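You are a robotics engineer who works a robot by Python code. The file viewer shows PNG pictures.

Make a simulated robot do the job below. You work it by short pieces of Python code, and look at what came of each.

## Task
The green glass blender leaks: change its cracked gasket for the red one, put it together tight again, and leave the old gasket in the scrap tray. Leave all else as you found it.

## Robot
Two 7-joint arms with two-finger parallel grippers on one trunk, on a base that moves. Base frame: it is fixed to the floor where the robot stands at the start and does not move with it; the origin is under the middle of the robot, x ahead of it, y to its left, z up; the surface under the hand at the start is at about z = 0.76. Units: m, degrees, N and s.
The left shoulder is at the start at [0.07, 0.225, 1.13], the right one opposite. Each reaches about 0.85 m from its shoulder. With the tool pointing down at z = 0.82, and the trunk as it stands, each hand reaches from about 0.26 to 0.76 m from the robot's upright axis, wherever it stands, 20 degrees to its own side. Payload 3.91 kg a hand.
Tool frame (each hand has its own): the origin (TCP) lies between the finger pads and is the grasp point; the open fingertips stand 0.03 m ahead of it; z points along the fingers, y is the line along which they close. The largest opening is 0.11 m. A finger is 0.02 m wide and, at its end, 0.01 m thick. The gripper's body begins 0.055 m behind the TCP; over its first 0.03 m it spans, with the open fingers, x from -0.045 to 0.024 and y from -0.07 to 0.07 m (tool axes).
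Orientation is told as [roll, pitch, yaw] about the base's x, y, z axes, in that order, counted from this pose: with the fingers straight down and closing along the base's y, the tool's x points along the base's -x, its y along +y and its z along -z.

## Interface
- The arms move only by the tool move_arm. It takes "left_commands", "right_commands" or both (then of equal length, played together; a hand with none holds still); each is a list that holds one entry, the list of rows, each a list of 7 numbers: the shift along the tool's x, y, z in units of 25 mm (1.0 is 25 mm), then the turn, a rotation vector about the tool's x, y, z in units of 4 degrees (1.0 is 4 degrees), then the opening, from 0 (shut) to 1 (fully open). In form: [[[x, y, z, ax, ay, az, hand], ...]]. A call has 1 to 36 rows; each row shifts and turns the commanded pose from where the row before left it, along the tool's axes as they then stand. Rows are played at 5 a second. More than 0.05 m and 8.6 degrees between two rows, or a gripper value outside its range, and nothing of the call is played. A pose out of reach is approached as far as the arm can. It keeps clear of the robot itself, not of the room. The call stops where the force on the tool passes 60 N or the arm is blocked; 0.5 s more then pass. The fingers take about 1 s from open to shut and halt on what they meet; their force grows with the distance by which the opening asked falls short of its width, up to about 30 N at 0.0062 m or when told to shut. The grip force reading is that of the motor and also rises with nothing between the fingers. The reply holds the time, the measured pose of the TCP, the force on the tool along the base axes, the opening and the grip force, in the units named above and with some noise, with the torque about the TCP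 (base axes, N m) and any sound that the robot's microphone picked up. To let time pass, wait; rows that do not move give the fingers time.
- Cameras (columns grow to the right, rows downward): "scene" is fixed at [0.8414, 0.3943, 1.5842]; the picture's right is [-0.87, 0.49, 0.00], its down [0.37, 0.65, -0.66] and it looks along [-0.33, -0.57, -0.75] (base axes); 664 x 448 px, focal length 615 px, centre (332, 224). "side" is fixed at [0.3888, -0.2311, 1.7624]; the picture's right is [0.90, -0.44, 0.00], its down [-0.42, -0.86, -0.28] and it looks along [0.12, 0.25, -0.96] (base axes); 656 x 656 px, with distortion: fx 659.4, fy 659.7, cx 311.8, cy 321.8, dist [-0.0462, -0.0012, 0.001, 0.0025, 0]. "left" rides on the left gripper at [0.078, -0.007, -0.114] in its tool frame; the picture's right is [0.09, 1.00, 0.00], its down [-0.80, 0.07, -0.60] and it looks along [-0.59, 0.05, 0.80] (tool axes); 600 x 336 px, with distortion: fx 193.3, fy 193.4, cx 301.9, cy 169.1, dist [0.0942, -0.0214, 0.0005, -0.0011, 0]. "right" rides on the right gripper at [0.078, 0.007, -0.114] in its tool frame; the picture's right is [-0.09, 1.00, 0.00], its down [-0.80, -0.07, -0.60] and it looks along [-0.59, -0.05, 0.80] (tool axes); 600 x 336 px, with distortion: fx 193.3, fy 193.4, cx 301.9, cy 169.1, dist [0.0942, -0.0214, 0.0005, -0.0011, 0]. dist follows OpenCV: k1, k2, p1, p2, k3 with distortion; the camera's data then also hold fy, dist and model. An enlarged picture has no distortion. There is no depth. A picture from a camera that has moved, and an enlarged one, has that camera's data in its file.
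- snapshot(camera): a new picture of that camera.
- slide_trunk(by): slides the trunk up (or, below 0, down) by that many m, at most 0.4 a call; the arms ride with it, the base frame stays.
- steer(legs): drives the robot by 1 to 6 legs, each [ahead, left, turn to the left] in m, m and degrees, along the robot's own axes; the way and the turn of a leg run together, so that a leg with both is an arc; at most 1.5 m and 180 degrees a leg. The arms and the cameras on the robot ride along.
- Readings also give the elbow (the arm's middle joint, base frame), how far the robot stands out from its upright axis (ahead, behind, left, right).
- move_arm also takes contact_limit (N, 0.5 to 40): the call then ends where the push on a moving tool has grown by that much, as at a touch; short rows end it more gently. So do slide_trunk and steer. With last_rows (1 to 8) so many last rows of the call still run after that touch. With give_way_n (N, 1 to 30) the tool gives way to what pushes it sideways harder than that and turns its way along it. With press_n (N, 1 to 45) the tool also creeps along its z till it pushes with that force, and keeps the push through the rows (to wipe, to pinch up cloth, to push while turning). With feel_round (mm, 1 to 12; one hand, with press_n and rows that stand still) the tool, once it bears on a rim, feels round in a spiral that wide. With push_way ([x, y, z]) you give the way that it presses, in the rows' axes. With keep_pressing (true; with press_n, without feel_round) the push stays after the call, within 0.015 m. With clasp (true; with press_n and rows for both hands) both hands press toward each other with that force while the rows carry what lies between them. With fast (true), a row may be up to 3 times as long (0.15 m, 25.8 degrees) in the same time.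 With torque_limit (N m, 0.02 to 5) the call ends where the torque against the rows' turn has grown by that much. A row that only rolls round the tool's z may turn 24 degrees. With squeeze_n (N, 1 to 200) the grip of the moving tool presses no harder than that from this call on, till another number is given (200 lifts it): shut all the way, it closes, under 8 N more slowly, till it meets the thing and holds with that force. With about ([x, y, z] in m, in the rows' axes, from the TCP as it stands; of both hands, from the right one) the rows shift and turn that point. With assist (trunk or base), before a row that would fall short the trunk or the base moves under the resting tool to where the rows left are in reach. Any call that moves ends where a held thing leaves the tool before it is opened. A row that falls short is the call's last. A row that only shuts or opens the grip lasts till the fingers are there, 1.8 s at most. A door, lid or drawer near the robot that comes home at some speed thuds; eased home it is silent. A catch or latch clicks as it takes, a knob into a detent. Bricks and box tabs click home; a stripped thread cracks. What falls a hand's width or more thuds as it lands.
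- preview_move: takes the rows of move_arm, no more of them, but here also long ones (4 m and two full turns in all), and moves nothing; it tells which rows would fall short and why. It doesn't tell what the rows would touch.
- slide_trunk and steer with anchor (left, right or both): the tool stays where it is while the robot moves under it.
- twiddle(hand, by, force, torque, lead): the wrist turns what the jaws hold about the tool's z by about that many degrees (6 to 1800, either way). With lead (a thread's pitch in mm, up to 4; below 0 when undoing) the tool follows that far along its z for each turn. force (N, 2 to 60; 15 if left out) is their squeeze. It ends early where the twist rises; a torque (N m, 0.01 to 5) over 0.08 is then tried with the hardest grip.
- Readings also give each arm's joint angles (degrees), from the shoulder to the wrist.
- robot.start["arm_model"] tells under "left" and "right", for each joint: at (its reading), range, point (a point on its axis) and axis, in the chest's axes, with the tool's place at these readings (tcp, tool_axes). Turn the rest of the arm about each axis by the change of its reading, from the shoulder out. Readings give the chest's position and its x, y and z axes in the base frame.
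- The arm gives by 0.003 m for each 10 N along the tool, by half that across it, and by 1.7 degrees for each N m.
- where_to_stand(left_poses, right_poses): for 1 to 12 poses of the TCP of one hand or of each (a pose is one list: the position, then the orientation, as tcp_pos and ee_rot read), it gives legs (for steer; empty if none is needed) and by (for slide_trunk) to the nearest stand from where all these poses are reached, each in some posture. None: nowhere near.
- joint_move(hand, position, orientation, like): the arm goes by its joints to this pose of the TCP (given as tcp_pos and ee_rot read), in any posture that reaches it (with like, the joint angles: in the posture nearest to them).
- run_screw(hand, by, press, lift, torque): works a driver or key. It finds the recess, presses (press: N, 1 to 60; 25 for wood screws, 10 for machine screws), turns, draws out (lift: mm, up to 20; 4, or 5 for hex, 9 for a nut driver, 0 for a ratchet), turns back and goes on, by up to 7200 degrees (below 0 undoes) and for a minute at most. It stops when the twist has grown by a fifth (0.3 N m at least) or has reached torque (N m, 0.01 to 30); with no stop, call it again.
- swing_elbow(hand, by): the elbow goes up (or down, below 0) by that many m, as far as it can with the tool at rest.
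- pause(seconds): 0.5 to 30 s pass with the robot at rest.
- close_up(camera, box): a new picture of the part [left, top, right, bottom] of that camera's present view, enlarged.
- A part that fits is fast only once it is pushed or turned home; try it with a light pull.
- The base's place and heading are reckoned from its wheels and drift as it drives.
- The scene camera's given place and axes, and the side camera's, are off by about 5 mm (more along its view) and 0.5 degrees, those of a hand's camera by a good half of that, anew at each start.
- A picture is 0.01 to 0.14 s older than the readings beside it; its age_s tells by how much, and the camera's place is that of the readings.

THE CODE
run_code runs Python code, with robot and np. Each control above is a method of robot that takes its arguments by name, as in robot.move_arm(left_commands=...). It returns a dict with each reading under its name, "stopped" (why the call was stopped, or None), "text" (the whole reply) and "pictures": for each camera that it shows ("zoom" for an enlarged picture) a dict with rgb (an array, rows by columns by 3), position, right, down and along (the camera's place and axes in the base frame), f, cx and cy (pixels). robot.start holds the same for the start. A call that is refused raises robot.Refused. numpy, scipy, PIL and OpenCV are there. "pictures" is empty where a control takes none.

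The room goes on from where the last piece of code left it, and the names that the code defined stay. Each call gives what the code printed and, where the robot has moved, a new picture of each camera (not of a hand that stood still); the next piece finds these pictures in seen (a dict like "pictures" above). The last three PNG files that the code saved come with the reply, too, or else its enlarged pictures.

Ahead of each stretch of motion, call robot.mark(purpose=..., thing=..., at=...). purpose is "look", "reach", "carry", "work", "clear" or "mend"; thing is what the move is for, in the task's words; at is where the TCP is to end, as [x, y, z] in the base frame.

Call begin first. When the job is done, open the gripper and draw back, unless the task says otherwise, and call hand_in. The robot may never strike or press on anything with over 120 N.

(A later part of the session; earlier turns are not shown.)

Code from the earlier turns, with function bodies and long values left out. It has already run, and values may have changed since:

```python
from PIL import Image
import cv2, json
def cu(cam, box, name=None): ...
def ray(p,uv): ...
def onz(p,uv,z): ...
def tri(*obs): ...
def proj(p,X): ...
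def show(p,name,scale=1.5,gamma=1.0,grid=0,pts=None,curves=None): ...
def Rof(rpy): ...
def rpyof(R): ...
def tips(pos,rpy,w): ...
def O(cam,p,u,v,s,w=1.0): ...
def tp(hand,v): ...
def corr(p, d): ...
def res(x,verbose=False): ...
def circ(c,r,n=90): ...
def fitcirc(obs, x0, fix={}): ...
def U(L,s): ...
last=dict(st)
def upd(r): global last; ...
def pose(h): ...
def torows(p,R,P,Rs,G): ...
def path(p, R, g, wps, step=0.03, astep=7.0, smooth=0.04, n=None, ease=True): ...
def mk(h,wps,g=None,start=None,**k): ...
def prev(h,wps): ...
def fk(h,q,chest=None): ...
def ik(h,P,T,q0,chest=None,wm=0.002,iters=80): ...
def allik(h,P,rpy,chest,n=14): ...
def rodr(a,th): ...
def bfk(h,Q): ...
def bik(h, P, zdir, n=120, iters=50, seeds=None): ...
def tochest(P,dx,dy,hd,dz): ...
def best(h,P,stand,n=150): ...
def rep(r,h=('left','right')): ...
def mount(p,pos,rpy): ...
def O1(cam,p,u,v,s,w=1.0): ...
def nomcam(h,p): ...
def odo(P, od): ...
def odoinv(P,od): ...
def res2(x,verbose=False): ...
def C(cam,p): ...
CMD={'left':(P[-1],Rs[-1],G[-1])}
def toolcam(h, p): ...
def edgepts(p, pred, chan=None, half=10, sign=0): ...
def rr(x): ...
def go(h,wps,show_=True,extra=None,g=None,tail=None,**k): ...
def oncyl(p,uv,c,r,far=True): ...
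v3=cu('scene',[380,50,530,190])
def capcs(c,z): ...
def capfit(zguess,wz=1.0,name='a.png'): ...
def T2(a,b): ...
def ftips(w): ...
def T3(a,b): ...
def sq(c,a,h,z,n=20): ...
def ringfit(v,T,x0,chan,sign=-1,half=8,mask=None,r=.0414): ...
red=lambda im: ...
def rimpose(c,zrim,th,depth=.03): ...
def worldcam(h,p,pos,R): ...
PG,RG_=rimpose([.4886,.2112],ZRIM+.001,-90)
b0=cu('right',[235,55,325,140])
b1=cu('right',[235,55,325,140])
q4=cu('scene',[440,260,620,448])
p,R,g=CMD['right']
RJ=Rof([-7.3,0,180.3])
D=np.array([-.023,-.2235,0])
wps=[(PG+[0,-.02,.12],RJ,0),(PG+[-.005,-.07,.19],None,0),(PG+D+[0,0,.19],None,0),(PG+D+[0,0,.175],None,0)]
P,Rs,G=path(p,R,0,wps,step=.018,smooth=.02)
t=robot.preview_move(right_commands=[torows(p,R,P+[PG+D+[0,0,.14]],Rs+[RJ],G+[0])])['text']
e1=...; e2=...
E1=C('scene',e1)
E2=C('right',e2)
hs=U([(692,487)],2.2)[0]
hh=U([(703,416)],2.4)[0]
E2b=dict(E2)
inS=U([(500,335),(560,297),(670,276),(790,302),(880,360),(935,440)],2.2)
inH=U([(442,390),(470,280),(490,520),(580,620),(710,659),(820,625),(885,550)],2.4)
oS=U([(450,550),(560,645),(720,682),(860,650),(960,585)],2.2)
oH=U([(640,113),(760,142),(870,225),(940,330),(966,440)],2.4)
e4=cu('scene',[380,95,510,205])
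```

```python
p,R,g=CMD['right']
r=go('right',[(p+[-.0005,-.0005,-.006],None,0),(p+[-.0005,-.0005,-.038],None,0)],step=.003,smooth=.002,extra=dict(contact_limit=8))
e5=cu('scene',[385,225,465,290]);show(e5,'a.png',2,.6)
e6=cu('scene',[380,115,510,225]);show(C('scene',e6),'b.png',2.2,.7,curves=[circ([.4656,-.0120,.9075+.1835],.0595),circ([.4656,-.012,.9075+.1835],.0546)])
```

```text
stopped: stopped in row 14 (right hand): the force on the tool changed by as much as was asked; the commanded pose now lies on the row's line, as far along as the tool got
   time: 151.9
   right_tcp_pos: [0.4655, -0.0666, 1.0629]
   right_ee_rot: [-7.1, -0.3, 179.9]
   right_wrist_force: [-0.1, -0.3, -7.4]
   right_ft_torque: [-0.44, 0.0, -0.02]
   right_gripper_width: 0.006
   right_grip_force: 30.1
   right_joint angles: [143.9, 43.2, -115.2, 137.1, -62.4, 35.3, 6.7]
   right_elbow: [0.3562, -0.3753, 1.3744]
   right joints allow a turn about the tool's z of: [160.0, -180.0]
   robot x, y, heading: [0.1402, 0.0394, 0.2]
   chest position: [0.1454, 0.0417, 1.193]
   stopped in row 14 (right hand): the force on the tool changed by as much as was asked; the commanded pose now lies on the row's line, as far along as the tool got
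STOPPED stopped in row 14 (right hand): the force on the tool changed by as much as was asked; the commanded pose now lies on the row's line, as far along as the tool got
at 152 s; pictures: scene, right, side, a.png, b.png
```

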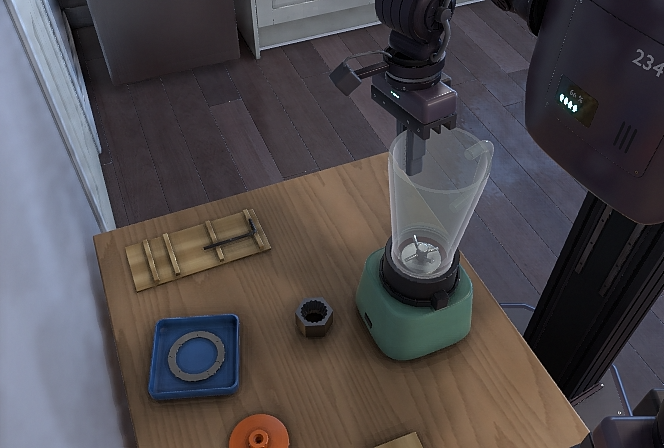

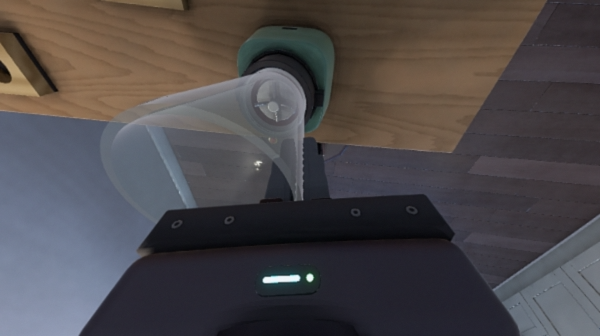

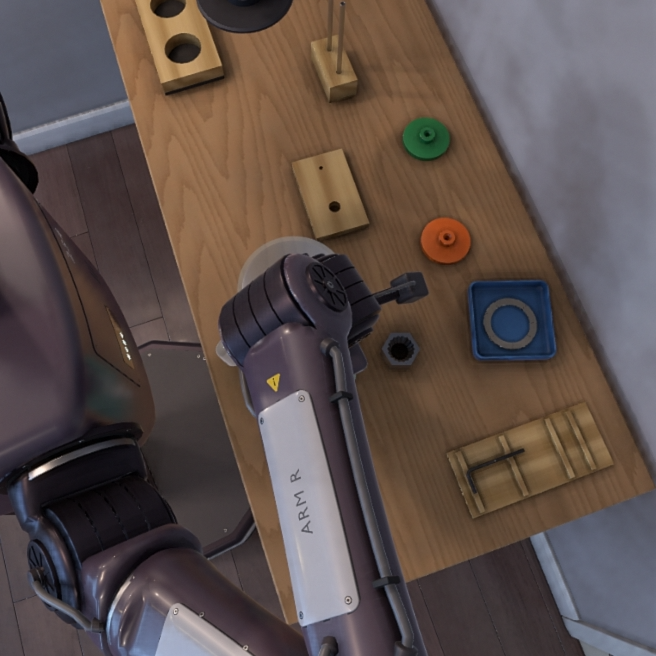

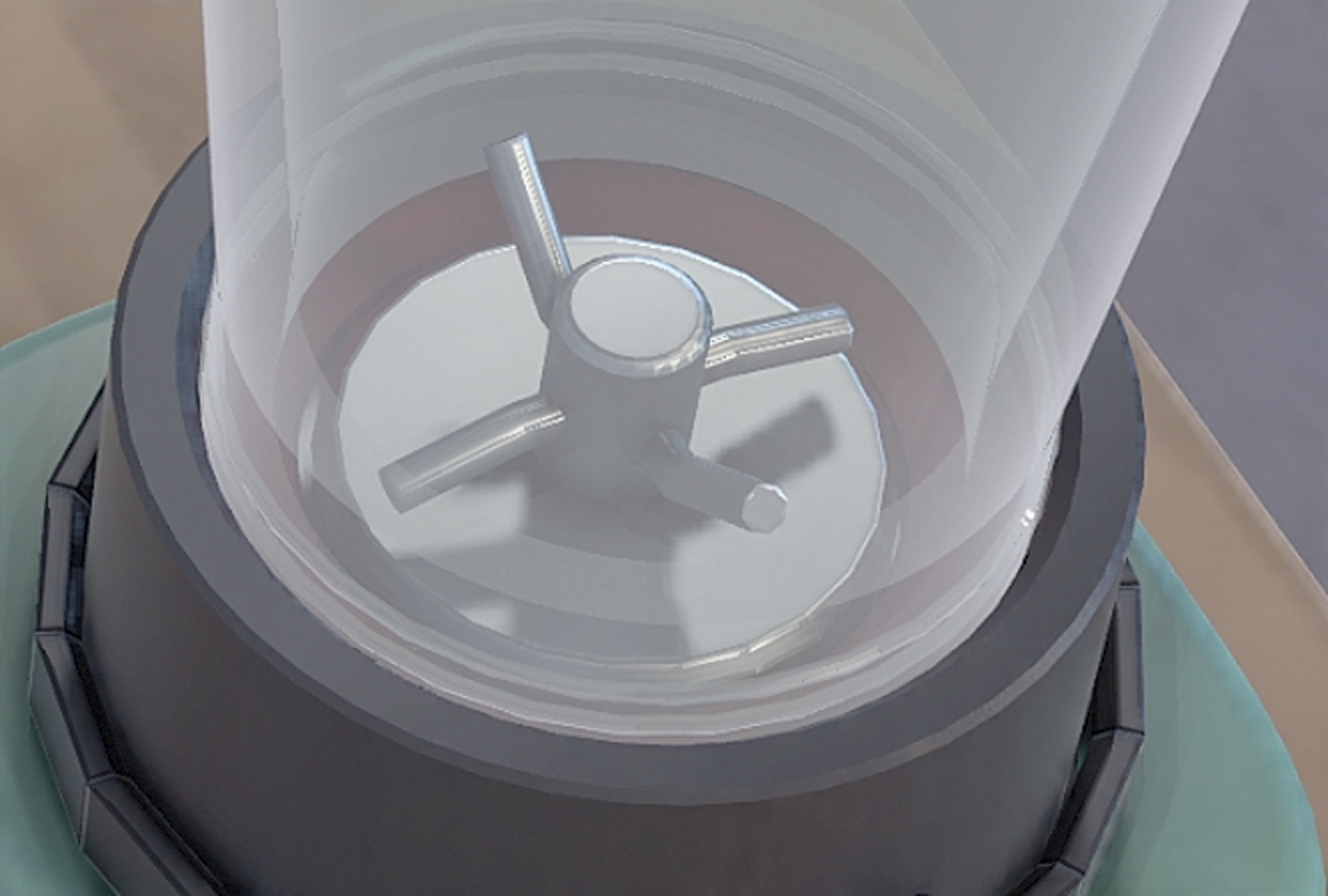

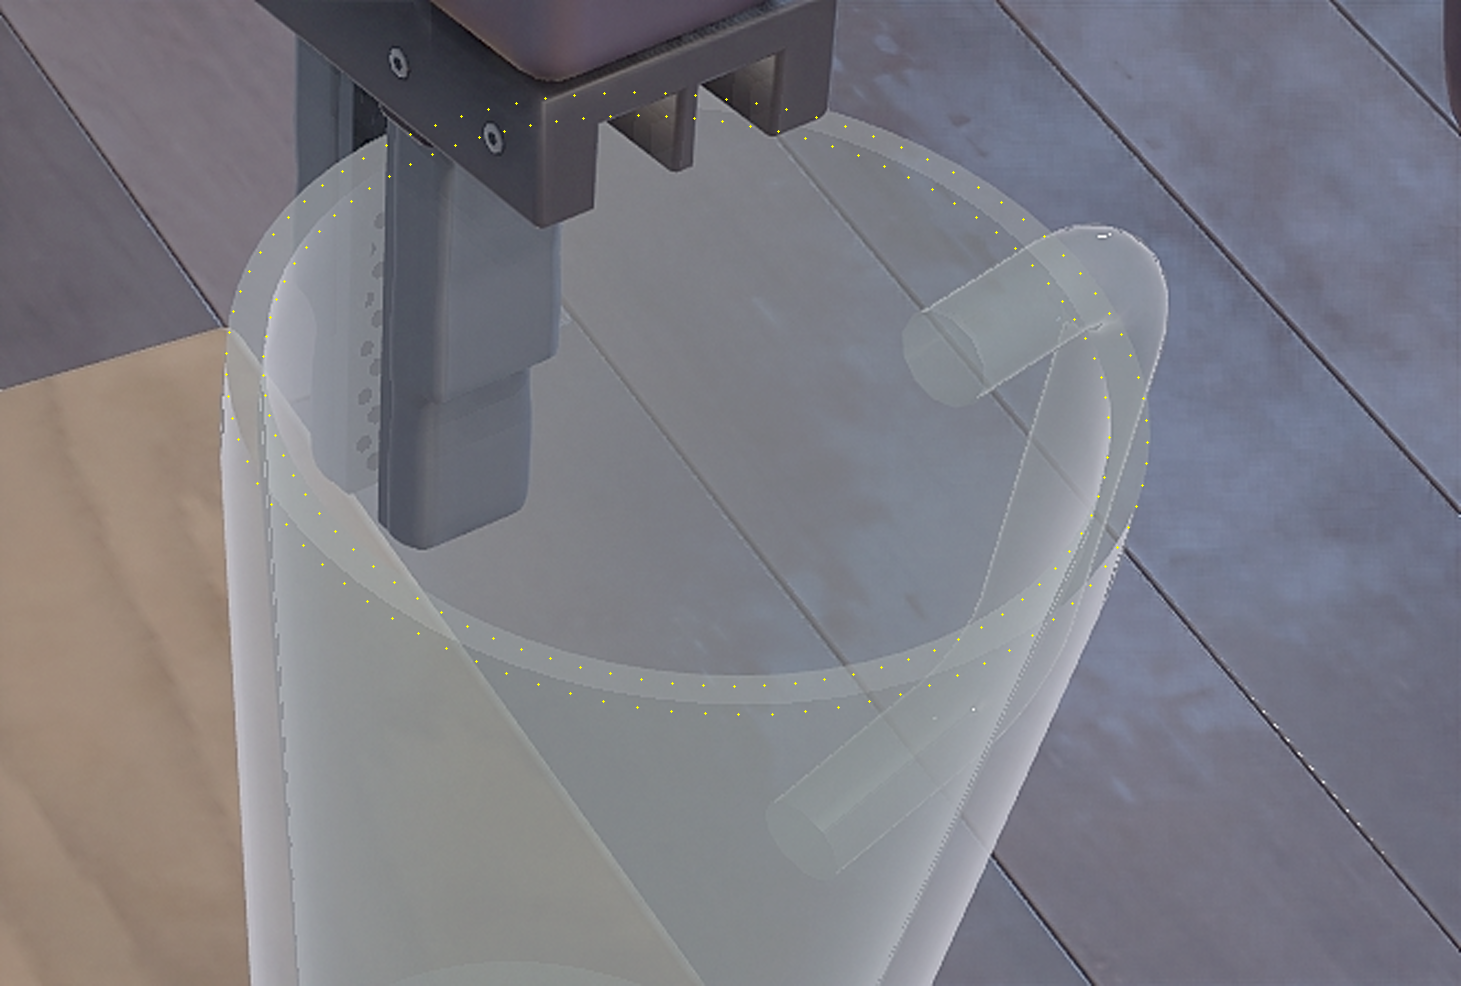

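```python
xc2=capfit(.0075,name='c.png')
p=np.array([.4652,-.0662,1.0629+.0022]);R=RJ.copy();R2=Rof([-6.9,0,180.2])
p1=p+[0,0,-.0023]
r=rep(robot.move_arm(right_commands=[torows(p,R,[p1]*4,[R2]*4,[0]*4)]),('right',))
```

```text
cap in tool [ 0.6  0.2  7.5 22.5] mad 0.16
stopped: None
   time: 152.7
   right_tcp_pos: [0.4655, -0.0667, 1.0629]
   right_ee_rot: [-7.3, -0.2, 180.0]
   right_wrist_force: [0.0, -0.5, -4.9]
   right_mean force: [0.65, 0.65, -4.68]
   right_ft_torque: [-0.45, 0.04, 0.01]
   right_gripper_width: 0.006
   right_grip_force: 30.0
   right_joint angles: [143.9, 43.2, -115.3, 137.1, -62.4, 35.2, 6.7]
   right_elbow: [0.3562, -0.3753, 1.3744]
   right joints allow a turn about the tool's z of: [160.0, -180.0]
   robot x, y, heading: [0.1402, 0.0394, 0.2]
   chest position: [0.1452, 0.0418, 1.1931]
at 153 s; pictures: scene, side, c.png
```

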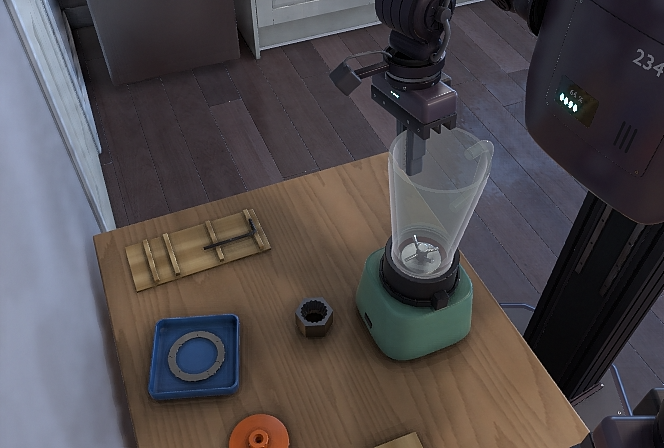

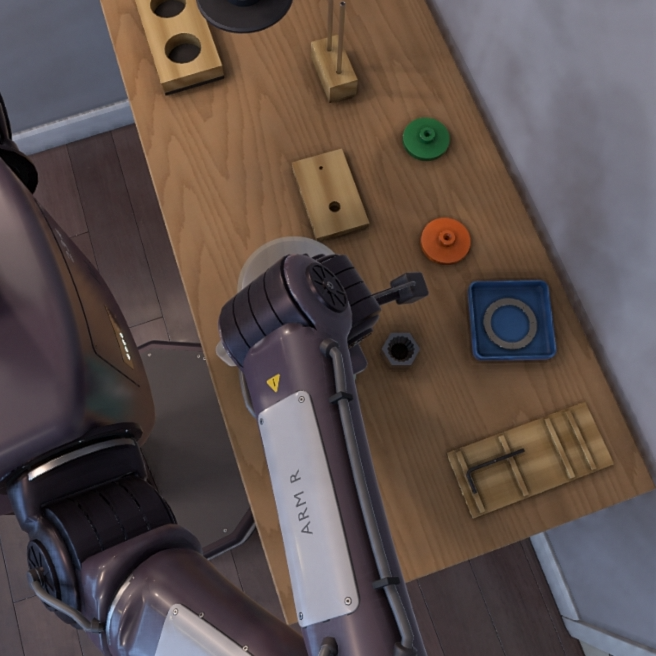

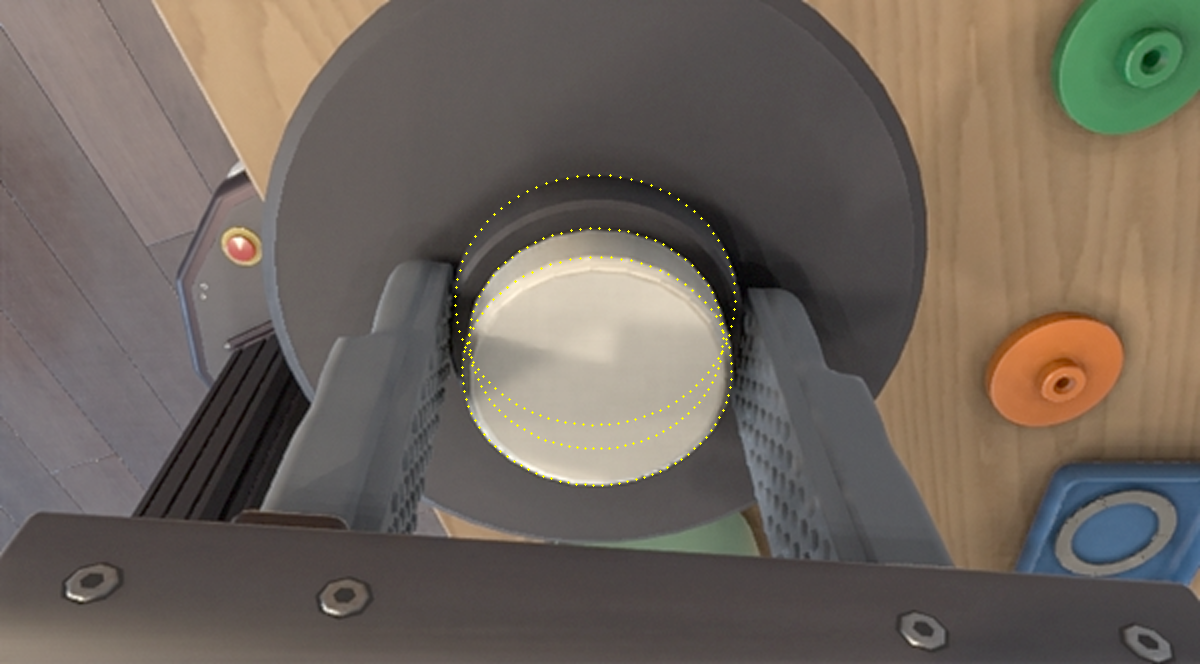

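```python
robot.mark(purpose='clear',thing='blender jar',at=[.55,-.25,1.13])
p=np.array([.4655,-.0667,1.0629+.0014]);R=Rof([-6.9,0,180.2]);R2=Rof([-6.3,0,180.2]);p1=p+[0,0,-.0016]
r=rep(robot.move_arm(right_commands=[torows(p,R,[p1]*3,[R2]*3,[0,0,.22])]),('right',));CMD['right']=(p1,R2,.22)
p,R,g=CMD['right'];up=p-R[:,2]*.085
Pr,Rr,Gr=path(p,R,g,[(up,None,.22),([.55,-.25,1.14],[0,0,170],.6)],step=.022,smooth=.015)
pl,Rl,_=CMD['left'];pl=np.array([.5805,.3797,1.1195])
Pl,Rl_,Gl=path(pl,Rl,0,[([.53,.2,1.175],None,0),([.4662,-.012,1.175],[-.1,-.15,-120],0),([.4662,-.012,1.16],None,0)],step=.022,smooth=.015)
n=len(Pl);print(len(Pr),n)
Pr+=[Pr[-1]]*(n-len(Pr));Rr+=[Rr[-1]]*(n-len(Rr));Gr+=[Gr[-1]]*(n-len(Gr))
print([round(float(np.linalg.norm(a[:2]-b[:2])),2) for a,b in zip(Pr,Pl)])
rowsR=torows(p,R,Pr,Rr,Gr);rowsL=torows(pl,Rl,Pl,Rl_,Gl)
t=robot.preview_move(right_commands=[rowsR],left_commands=[rowsL])['text'];print(t)
e7=cu('scene',[380,115,510,225]);show(C('scene',e7),'b.png',2.2,.7,curves=[circ([.4656,-.0120,.9085+.1835],.0595),circ([.4656,-.012,.9085+.1835],.0546)])
```

```text
stopped: None
   time: 154.0
   right_tcp_pos: [0.4639, -0.0654, 1.0587]
   right_ee_rot: [-6.2, -0.1, 179.9]
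   right_wrist_force: [-0.2, 0.4, -0.6]
   right_mean force: [0.48, -0.7, 2.12]
   right_ft_torque: [0.03, -0.01, 0.0]
   right_gripper_width: 0.0241
   right_grip_force: 0.0
   right_joint angles: [143.4, 42.0, -115.2, 137.0, -62.5, 34.7, 7.2]
   right_elbow: [0.3586, -0.3692, 1.3768]
   right joints allow a turn about the tool's z of: [160.0, -180.0]
   robot x, y, heading: [0.1402, 0.0394, 0.2]
   chest position: [0.1443, 0.0439, 1.1936]
16 24
[0.45, 0.44, 0.42, 0.4, 0.39, 0.38, 0.38, 0.38, 0.38, 0.38, 0.37, 0.37, 0.37, 0.37, 0.37, 0.36, 0.34, 0.32, 0.31, 0.29, 0.27, 0.26, 0.25, 0.25]
every row is in reach
at 154 s; pictures: scene, right, side, b.png
```

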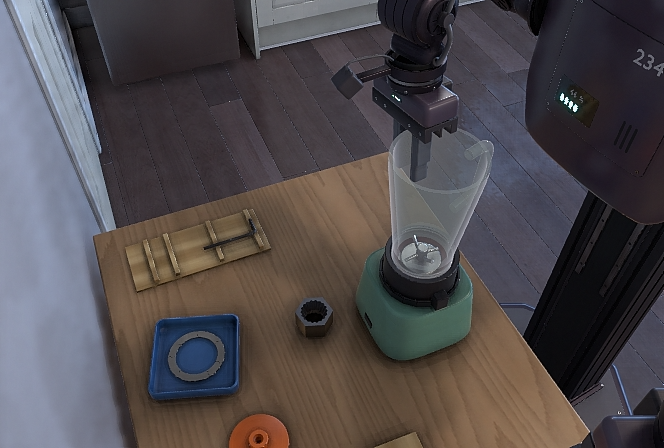

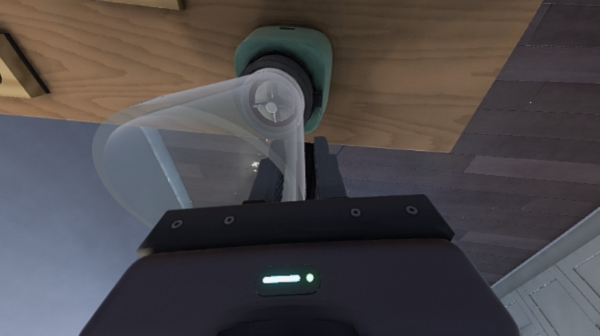

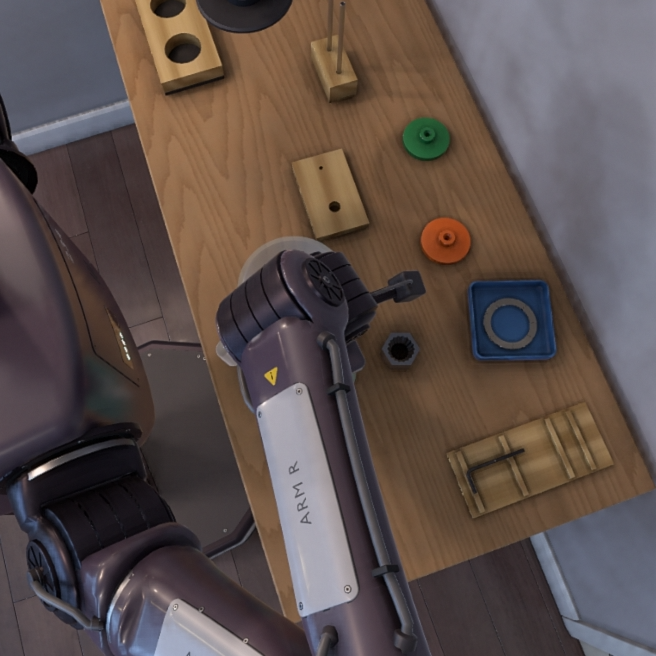

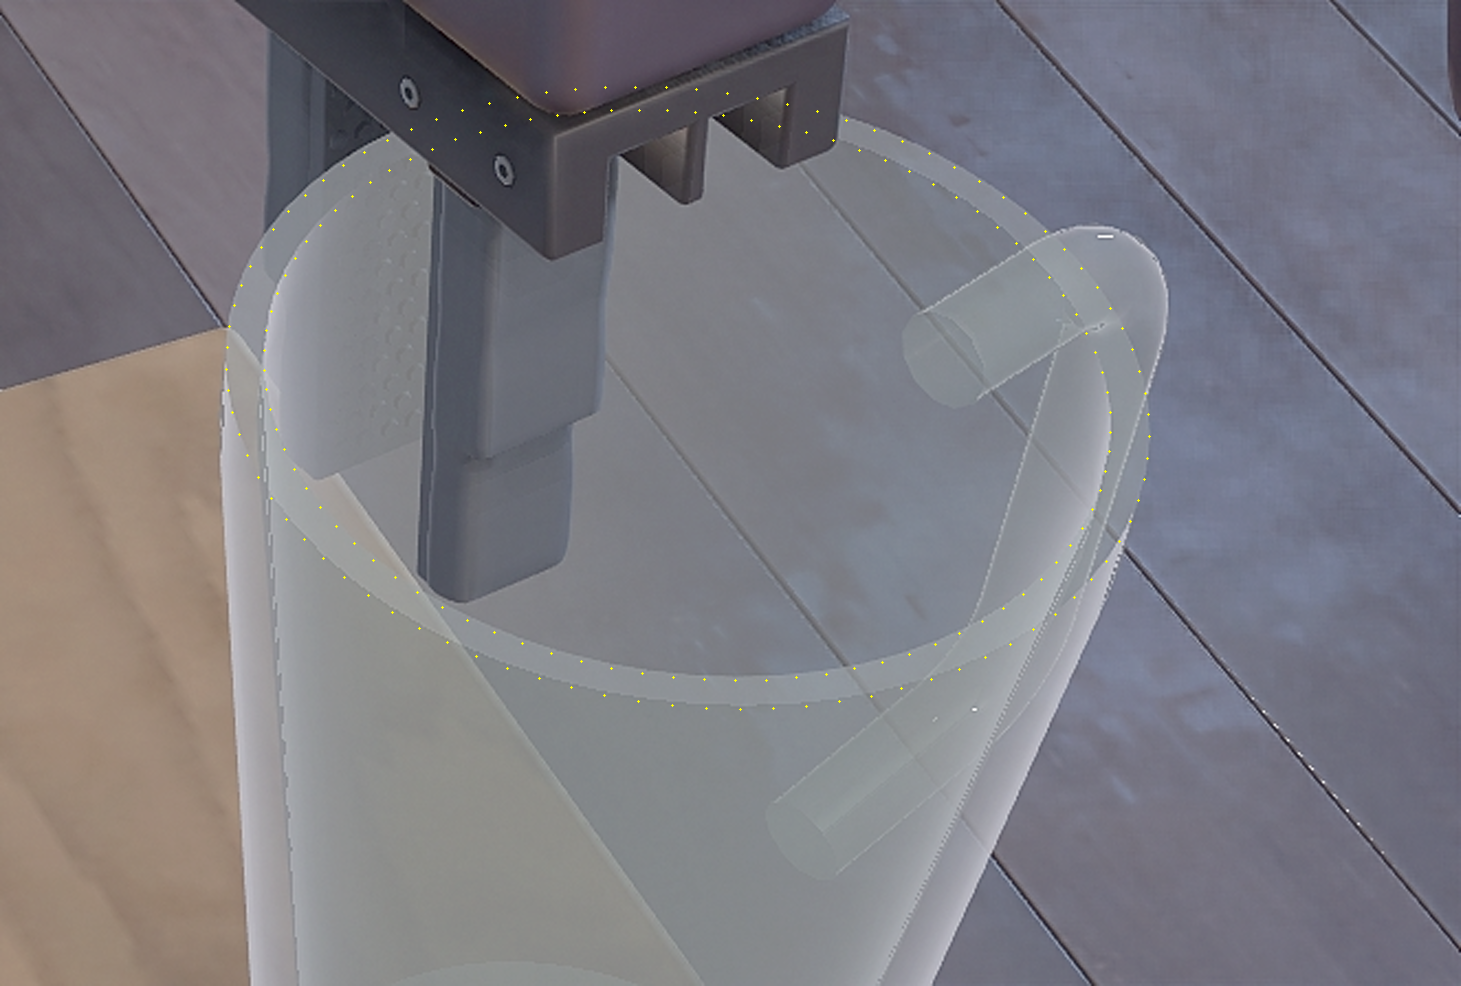

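```python
print({k:last[k] for k in('time','left_tcp_pos','left_gripper_width','right_tcp_pos','right_ee_rot','right_gripper_width')})
s_r=robot.snapshot(camera='right')['pictures']['right'];s_l=robot.snapshot(camera='left')['pictures']['left']
print(mount(s_r,last['right_tcp_pos'],last['right_ee_rot']),mount(s_l,last['left_tcp_pos'],last['left_ee_rot']))
print(len(rowsR),len(rowsL),np.round(Pr[:9],3))
print(robot.preview_move(right_commands=[rowsR],left_commands=[rowsL])['text'])
```

```text
{'time': 154.0, 'left_tcp_pos': [0.5804, 0.3793, 1.1195], 'left_gripper_width': 0.0525, 'right_tcp_pos': [0.4639, -0.0654, 1.0587], 'right_ee_rot': [-6.2, -0.1, 179.9], 'right_gripper_width': 0.0241}
(array([ 0.0791,  0.0064, -0.113 ]), array([-27.69, -30.26,  91.54])) (array([ 0.0782, -0.0061, -0.1161]), array([-29.42, -26.9 ,  81.82]))
24 24 [[ 0.466 -0.068  1.072]
 [ 0.466 -0.07   1.091]
 [ 0.466 -0.072  1.11 ]
 [ 0.466 -0.074  1.129]
 [ 0.467 -0.079  1.143]
 [ 0.474 -0.093  1.146]
 [ 0.482 -0.11   1.146]
 [ 0.49  -0.127  1.145]
 [ 0.499 -0.144  1.144]]
every row is in reach
at 154 s; pictures: scene, side
```

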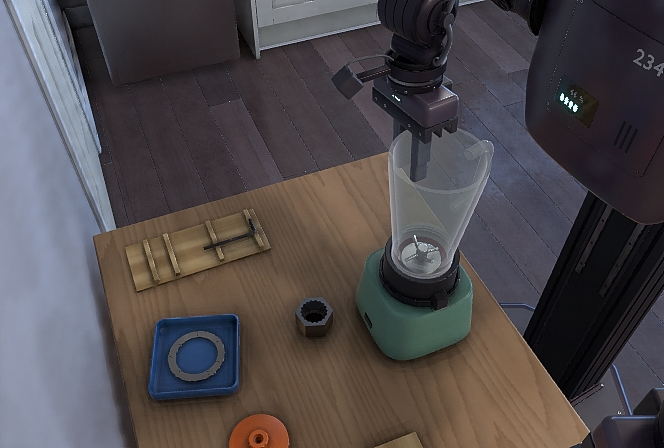

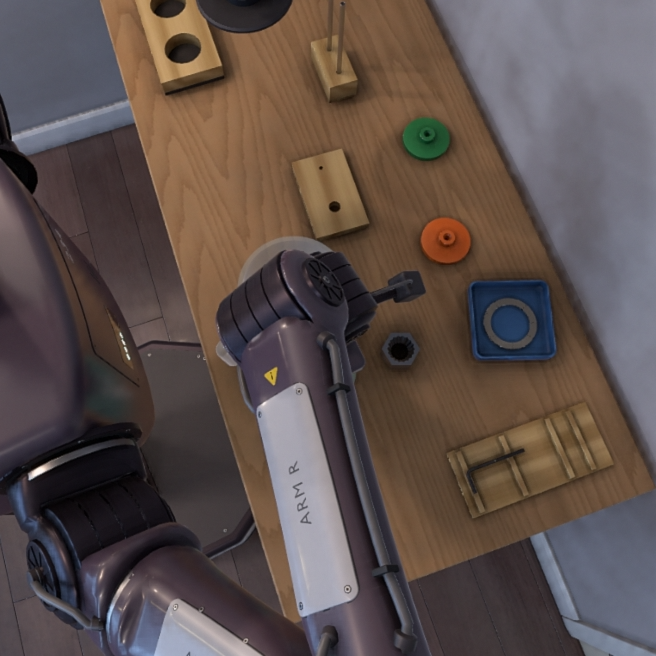

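```python
robot.mark(purpose='mend',thing='blender lid',at=[.466,-.012,1.132])
r=rep(robot.move_arm(right_commands=[rowsR],left_commands=[rowsL]))
CMD['right']=(Pr[-1],Rr[-1],Gr[-1]);CMD['left']=(Pl[-1],Rl_[-1],0)
f1=cu('scene',[380,95,510,225]);F1=C('scene',f1)
zt=last['left_tcp_pos'][2]
show(F1,'a.png',2.2,.7,curves=[circ([.4656,-.012,1.0925],.0595),circ([.4656,-.012,zt-.0075],.0205),circ([.4656,-.012,zt-.0338],.062)])
f2=cu('side',[225,215,375,365]);F2_=C('side',f2)
show(F2_,'b.png',1.5,.7,curves=[circ([.4656,-.012,1.0925],.0595),circ([.4656,-.012,zt-.0075],.0205),circ([.4656,-.012,zt-.0338],.062)])
```

```text
stopped: None
   time: 159.9
   left_tcp_pos: [0.467, -0.0127, 1.1606]
   left_ee_rot: [-0.1, 0.0, -120.0]
   left_wrist_force: [-0.7, -0.3, -1.3]
   left_ft_torque: [0.01, -0.03, 0.02]
   left_gripper_width: 0.0525
   left_grip_force: 29.3
   left_joint angles: [147.3, 6.8, -100.0, 105.6, -68.1, 53.7, 74.4]
   left_elbow: [0.3752, 0.281, 1.4434]
   right_tcp_pos: [0.5484, -0.2493, 1.1345]
   right_ee_rot: [0.1, -0.3, 169.8]
   right_wrist_force: [0.4, 1.1, 0.0]
   right_ft_torque: [-0.02, 0.0, -0.02]
   right_gripper_width: 0.0658
   right_grip_force: 0.1
   right_joint angles: [162.9, 47.5, -142.2, 113.8, -84.2, 42.1, -32.9]
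   right_elbow: [0.2886, -0.3963, 1.3907]
   left joints allow a turn about the tool's z of: [270.0, -100.0]
   right joints allow a turn about the tool's z of: [200.0, -140.0]
   robot x, y, heading: [0.1402, 0.0394, 0.2]
   chest position: [0.1446, 0.0396, 1.1931]
at 160 s; pictures: scene, right, left, side, a.png, b.png
```

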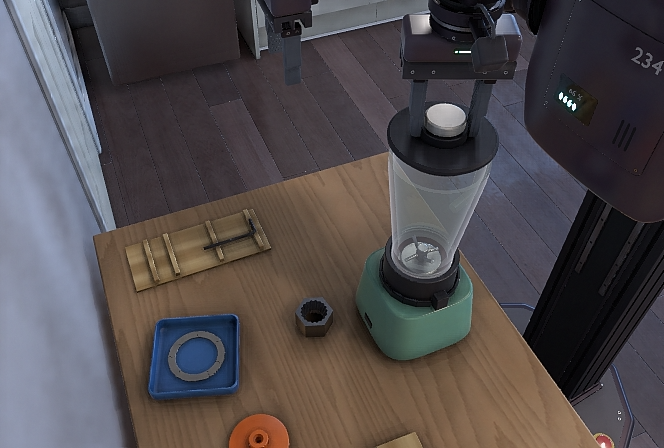

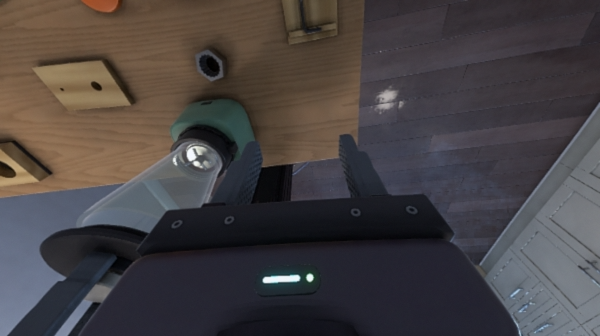

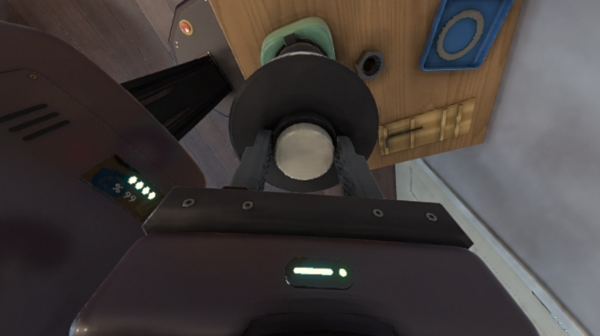

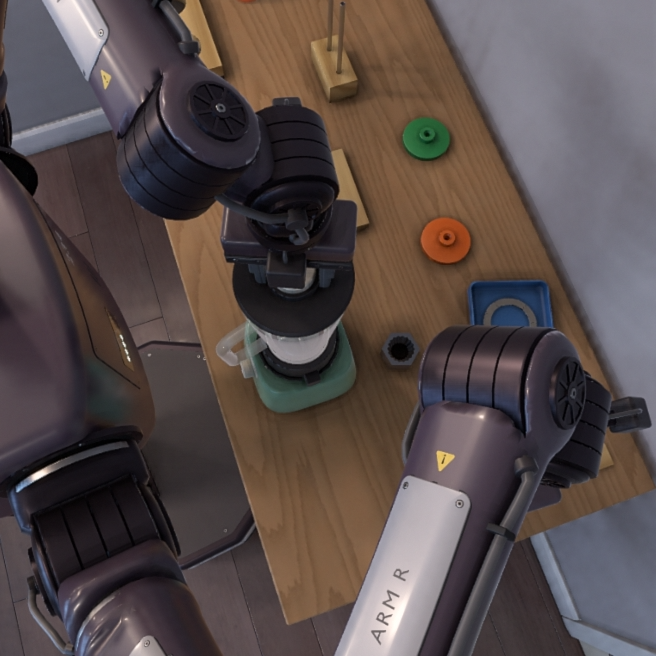

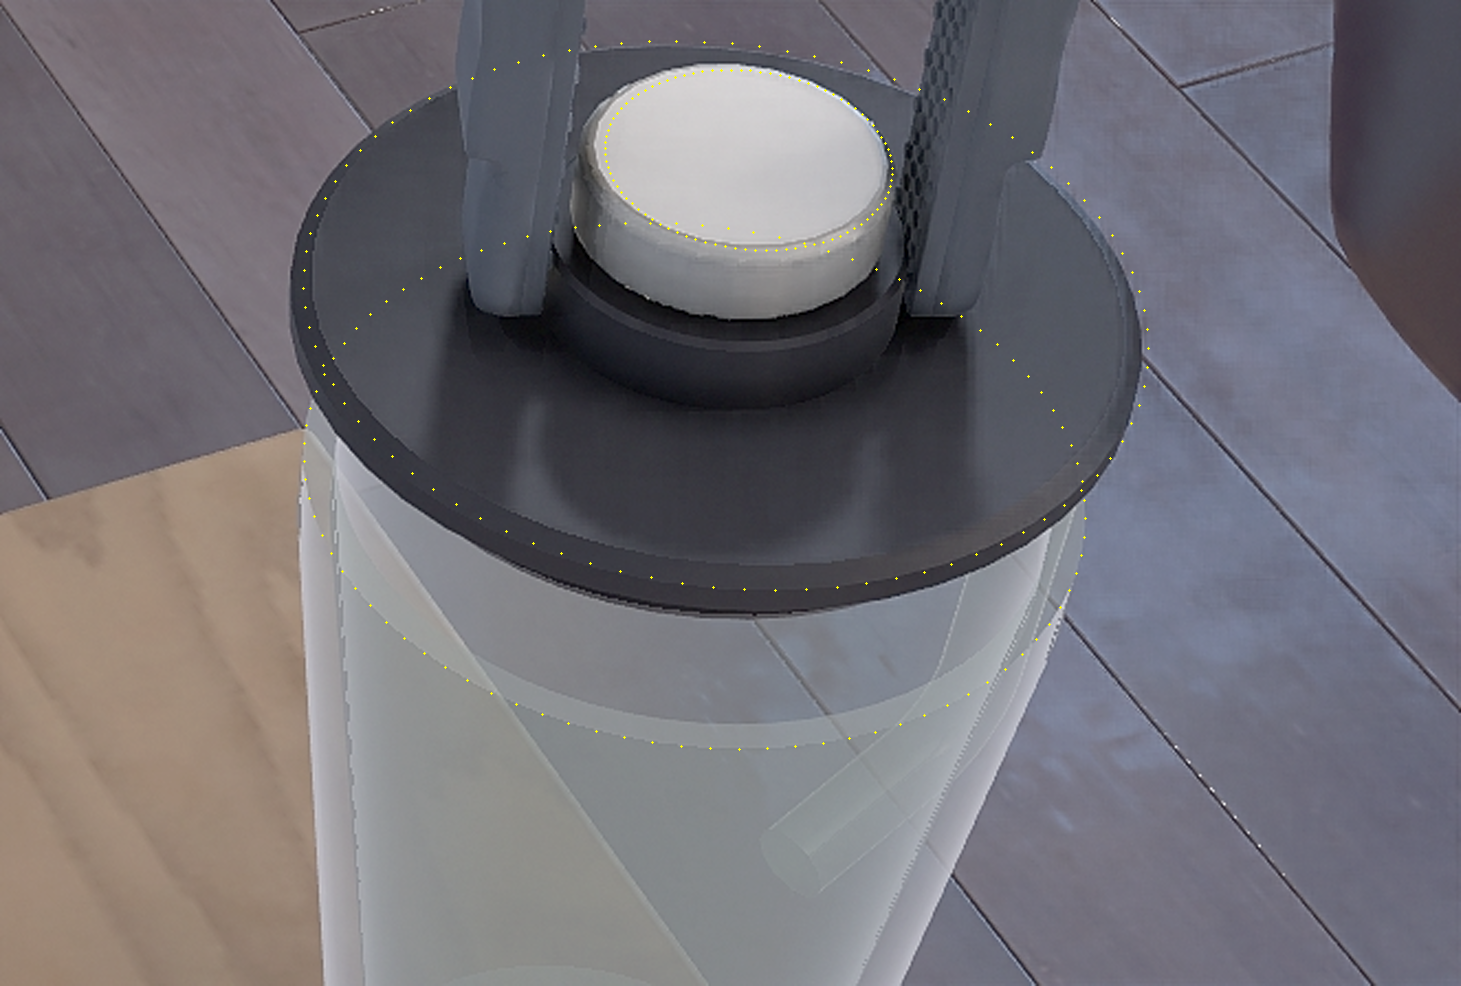

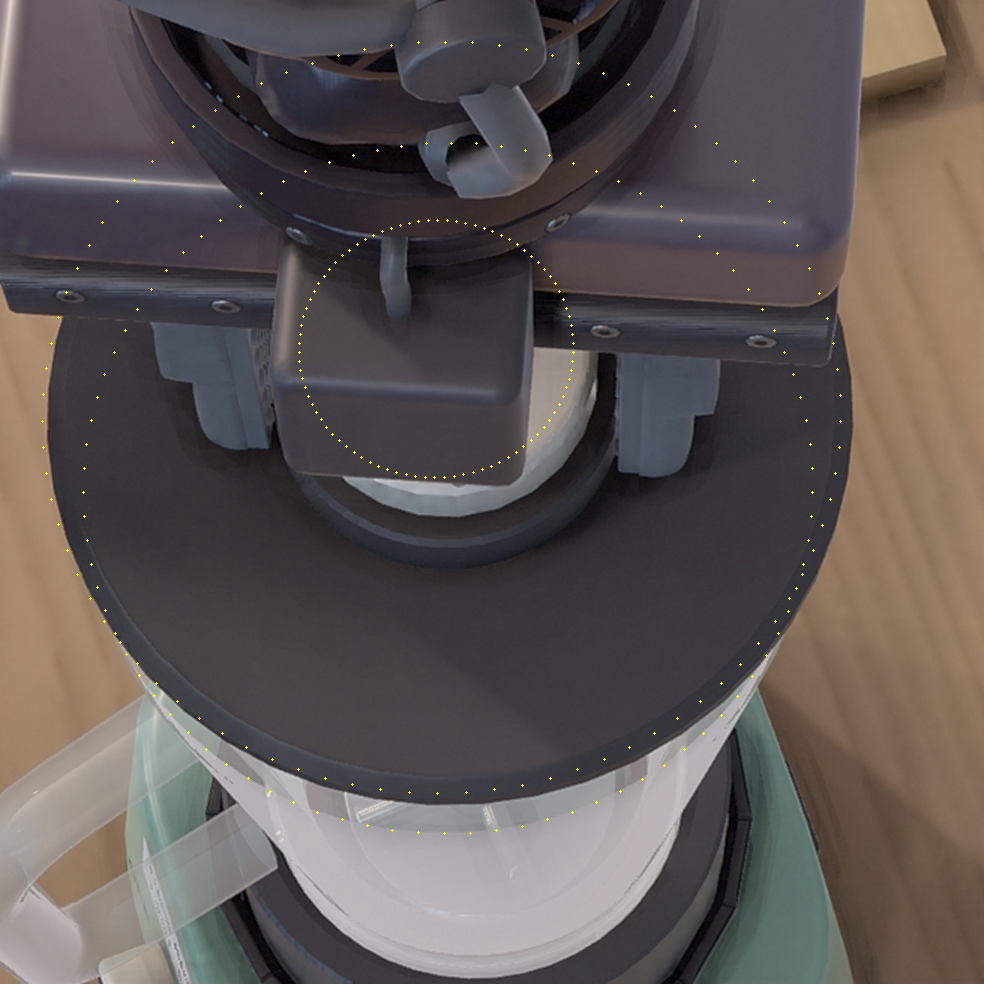

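```python
robot.mark(purpose='work',thing='blender lid',at=[.4655,-.012,1.132])
p,R,g=CMD['left']
d=np.array([-.0012,.0006,0])
r=go('left',[(p+d+[0,0,-.006],None,0),(p+d+[0,0,-.038],None,0)],step=.003,smooth=.002,extra=dict(contact_limit=20))
f3=cu('scene',[380,95,510,225]);F3=C('scene',f3)
show(F3,'a.png',2.2,.7,curves=[circ([.4656,-.012,1.1245],.0205),circ([.4656,-.012,1.1245-.0263],.062)])
f4=cu('scene',[380,50,530,190]);Image.fromarray(np.hstack([v3['rgb'],f4['rgb']])).save('b.png')
```

```text
stopped: stopped in row 16 (left hand): the force on the tool changed by as much as was asked; the commanded pose now lies on the row's line, as far along as the tool got
   time: 163.8
   left_tcp_pos: [0.4658, -0.0127, 1.1323]
   left_ee_rot: [0.0, -0.2, -120.1]
   left_wrist_force: [-3.3, -0.4, 0.7]
   left_ft_torque: [-0.05, 0.03, 0.0]
   left_gripper_width: 0.0526
   left_grip_force: 29.4
   left_joint angles: [143.2, 7.2, -100.0, 108.6, -66.6, 48.7, 77.0]
   left_elbow: [0.3932, 0.2879, 1.4319]
   left joints allow a turn about the tool's z of: [270.0, -100.0]
   robot x, y, heading: [0.1402, 0.0394, 0.2]
   chest position: [0.1436, 0.0402, 1.1939]
   heard: snap
   stopped in row 16 (left hand): the force on the tool changed by as much as was asked; the commanded pose now lies on the row's line, as far along as the tool got
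STOPPED stopped in row 16 (left hand): the force on the tool changed by as much as was asked; the commanded pose now lies on the row's line, as far along as the tool got
at 164 s; pictures: scene, left, side, a.png, b.png
```

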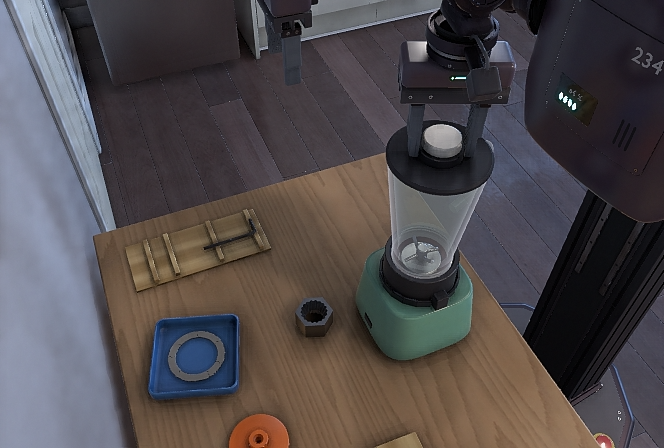

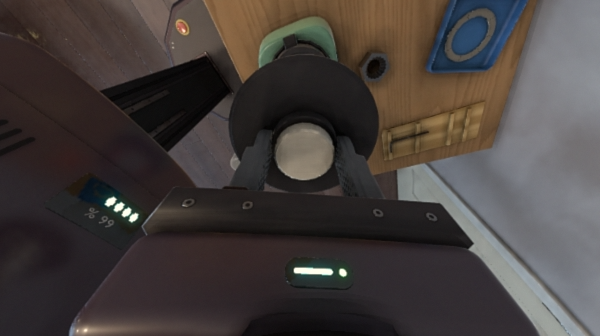

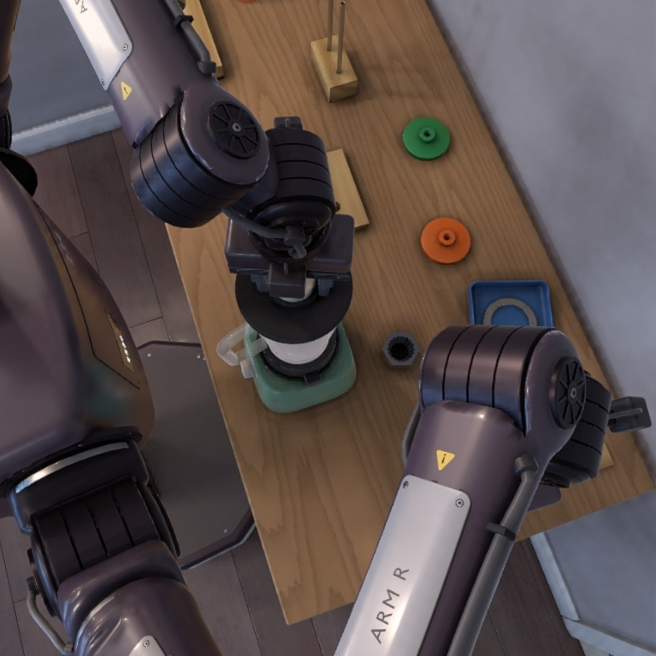

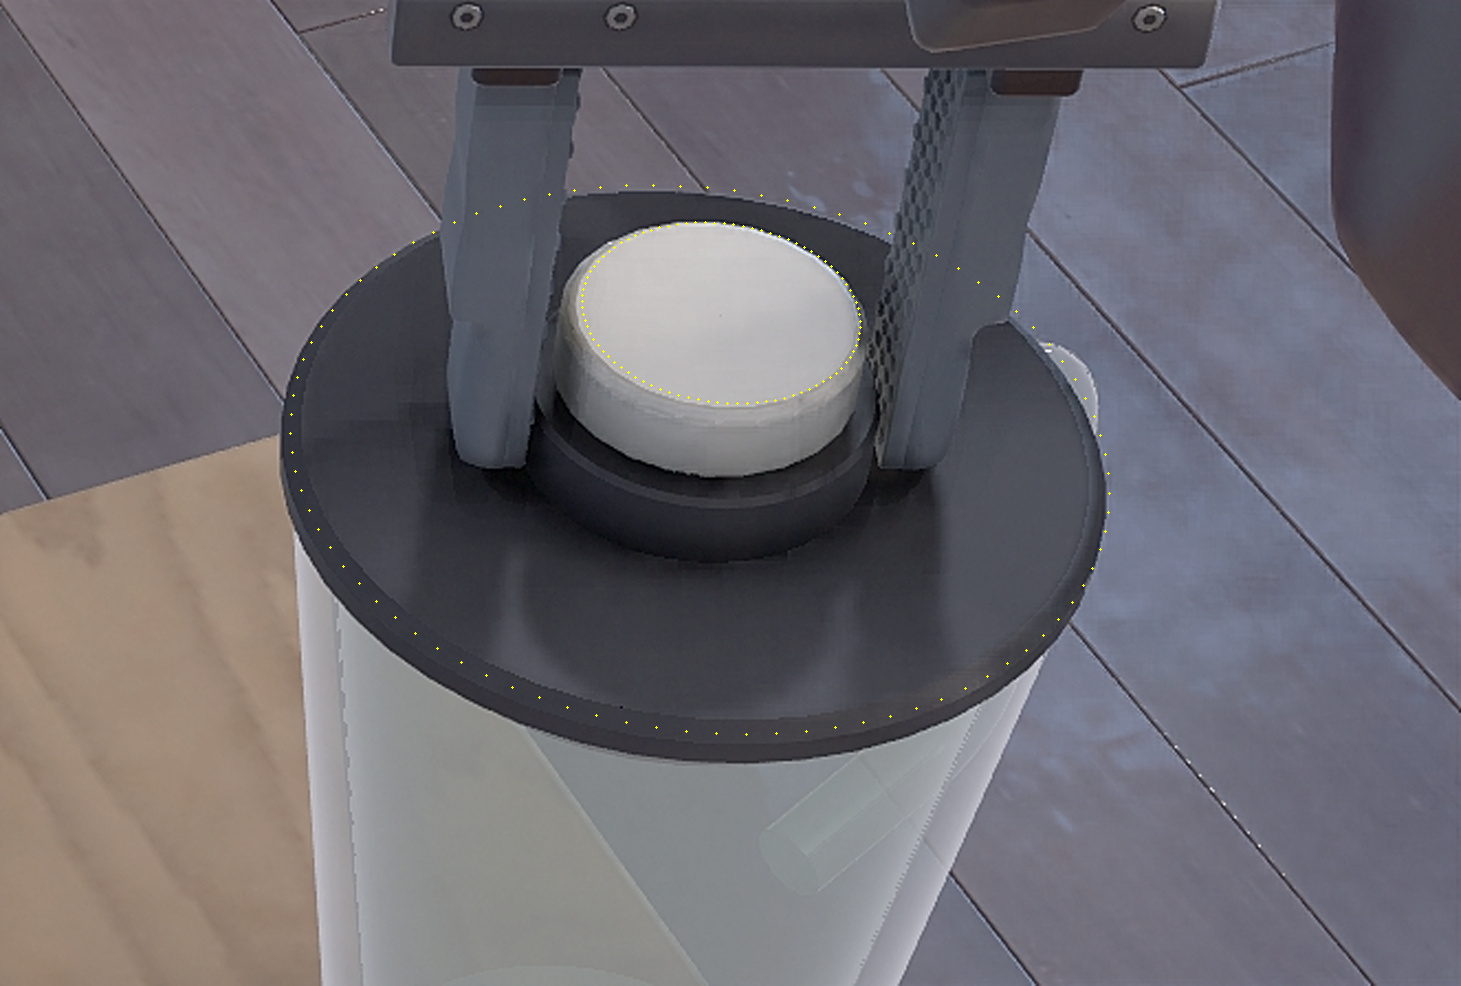

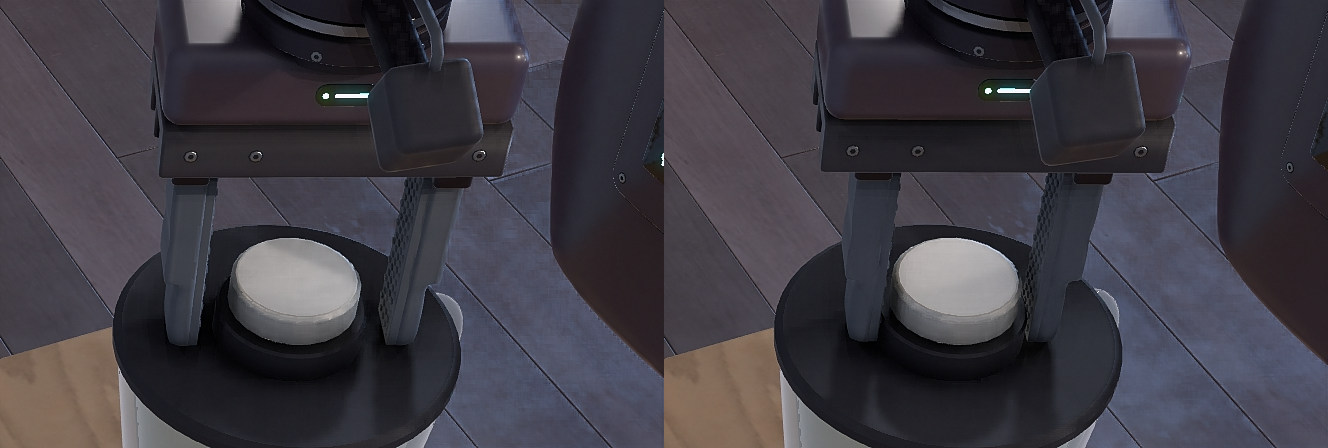

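```python
def jarlook(name='a.png'):
    a=cu('scene',[340,105,530,370]);b=cu('side',[185,205,405,425])
    Image.fromarray(np.hstack([cv2.resize(a['rgb'],(972,656)),b['rgb']])).save(name);return a,b
robot.mark(purpose='work',thing='blender jar',at=[.4655,-.012,1.124])
rows=[[0,0,0,0,0,d/4,0] for d in [5,10]+[15]*13+[10,5]]
print(sum(r_[5] for r_ in rows)*4,robot.preview_move(left_commands=[rows])['text'])
r=rep(robot.move_arm(left_commands=[rows],press_n=5,torque_limit=.5),('left',))
g1=jarlook();g2=cu('scene',[385,225,465,290]);show(g2,'b.png',2,.6)
```

```text
225.0 every row is in reach
stopped: None
   time: 167.6
   left_tcp_pos: [0.4661, -0.011, 1.1289]
   left_ee_rot: [0.5, 0.6, 15.1]
   left_wrist_force: [-3.6, 0.2, 3.4]
   left_ft_torque: [0.11, 0.21, 0.07]
   left_gripper_width: 0.0517
   left_grip_force: 27.5
   left_joint angles: [167.6, -0.1, -124.6, 113.1, -19.1, 58.8, -126.7]
   left_elbow: [0.2834, 0.2468, 1.4862]
   left joints allow a turn about the tool's z of: [40.0, -320.0]
   robot x, y, heading: [0.1402, 0.0394, 0.2]
   chest position: [0.1432, 0.0401, 1.1941]
at 168 s; pictures: scene, left, side, a.png, b.png
```

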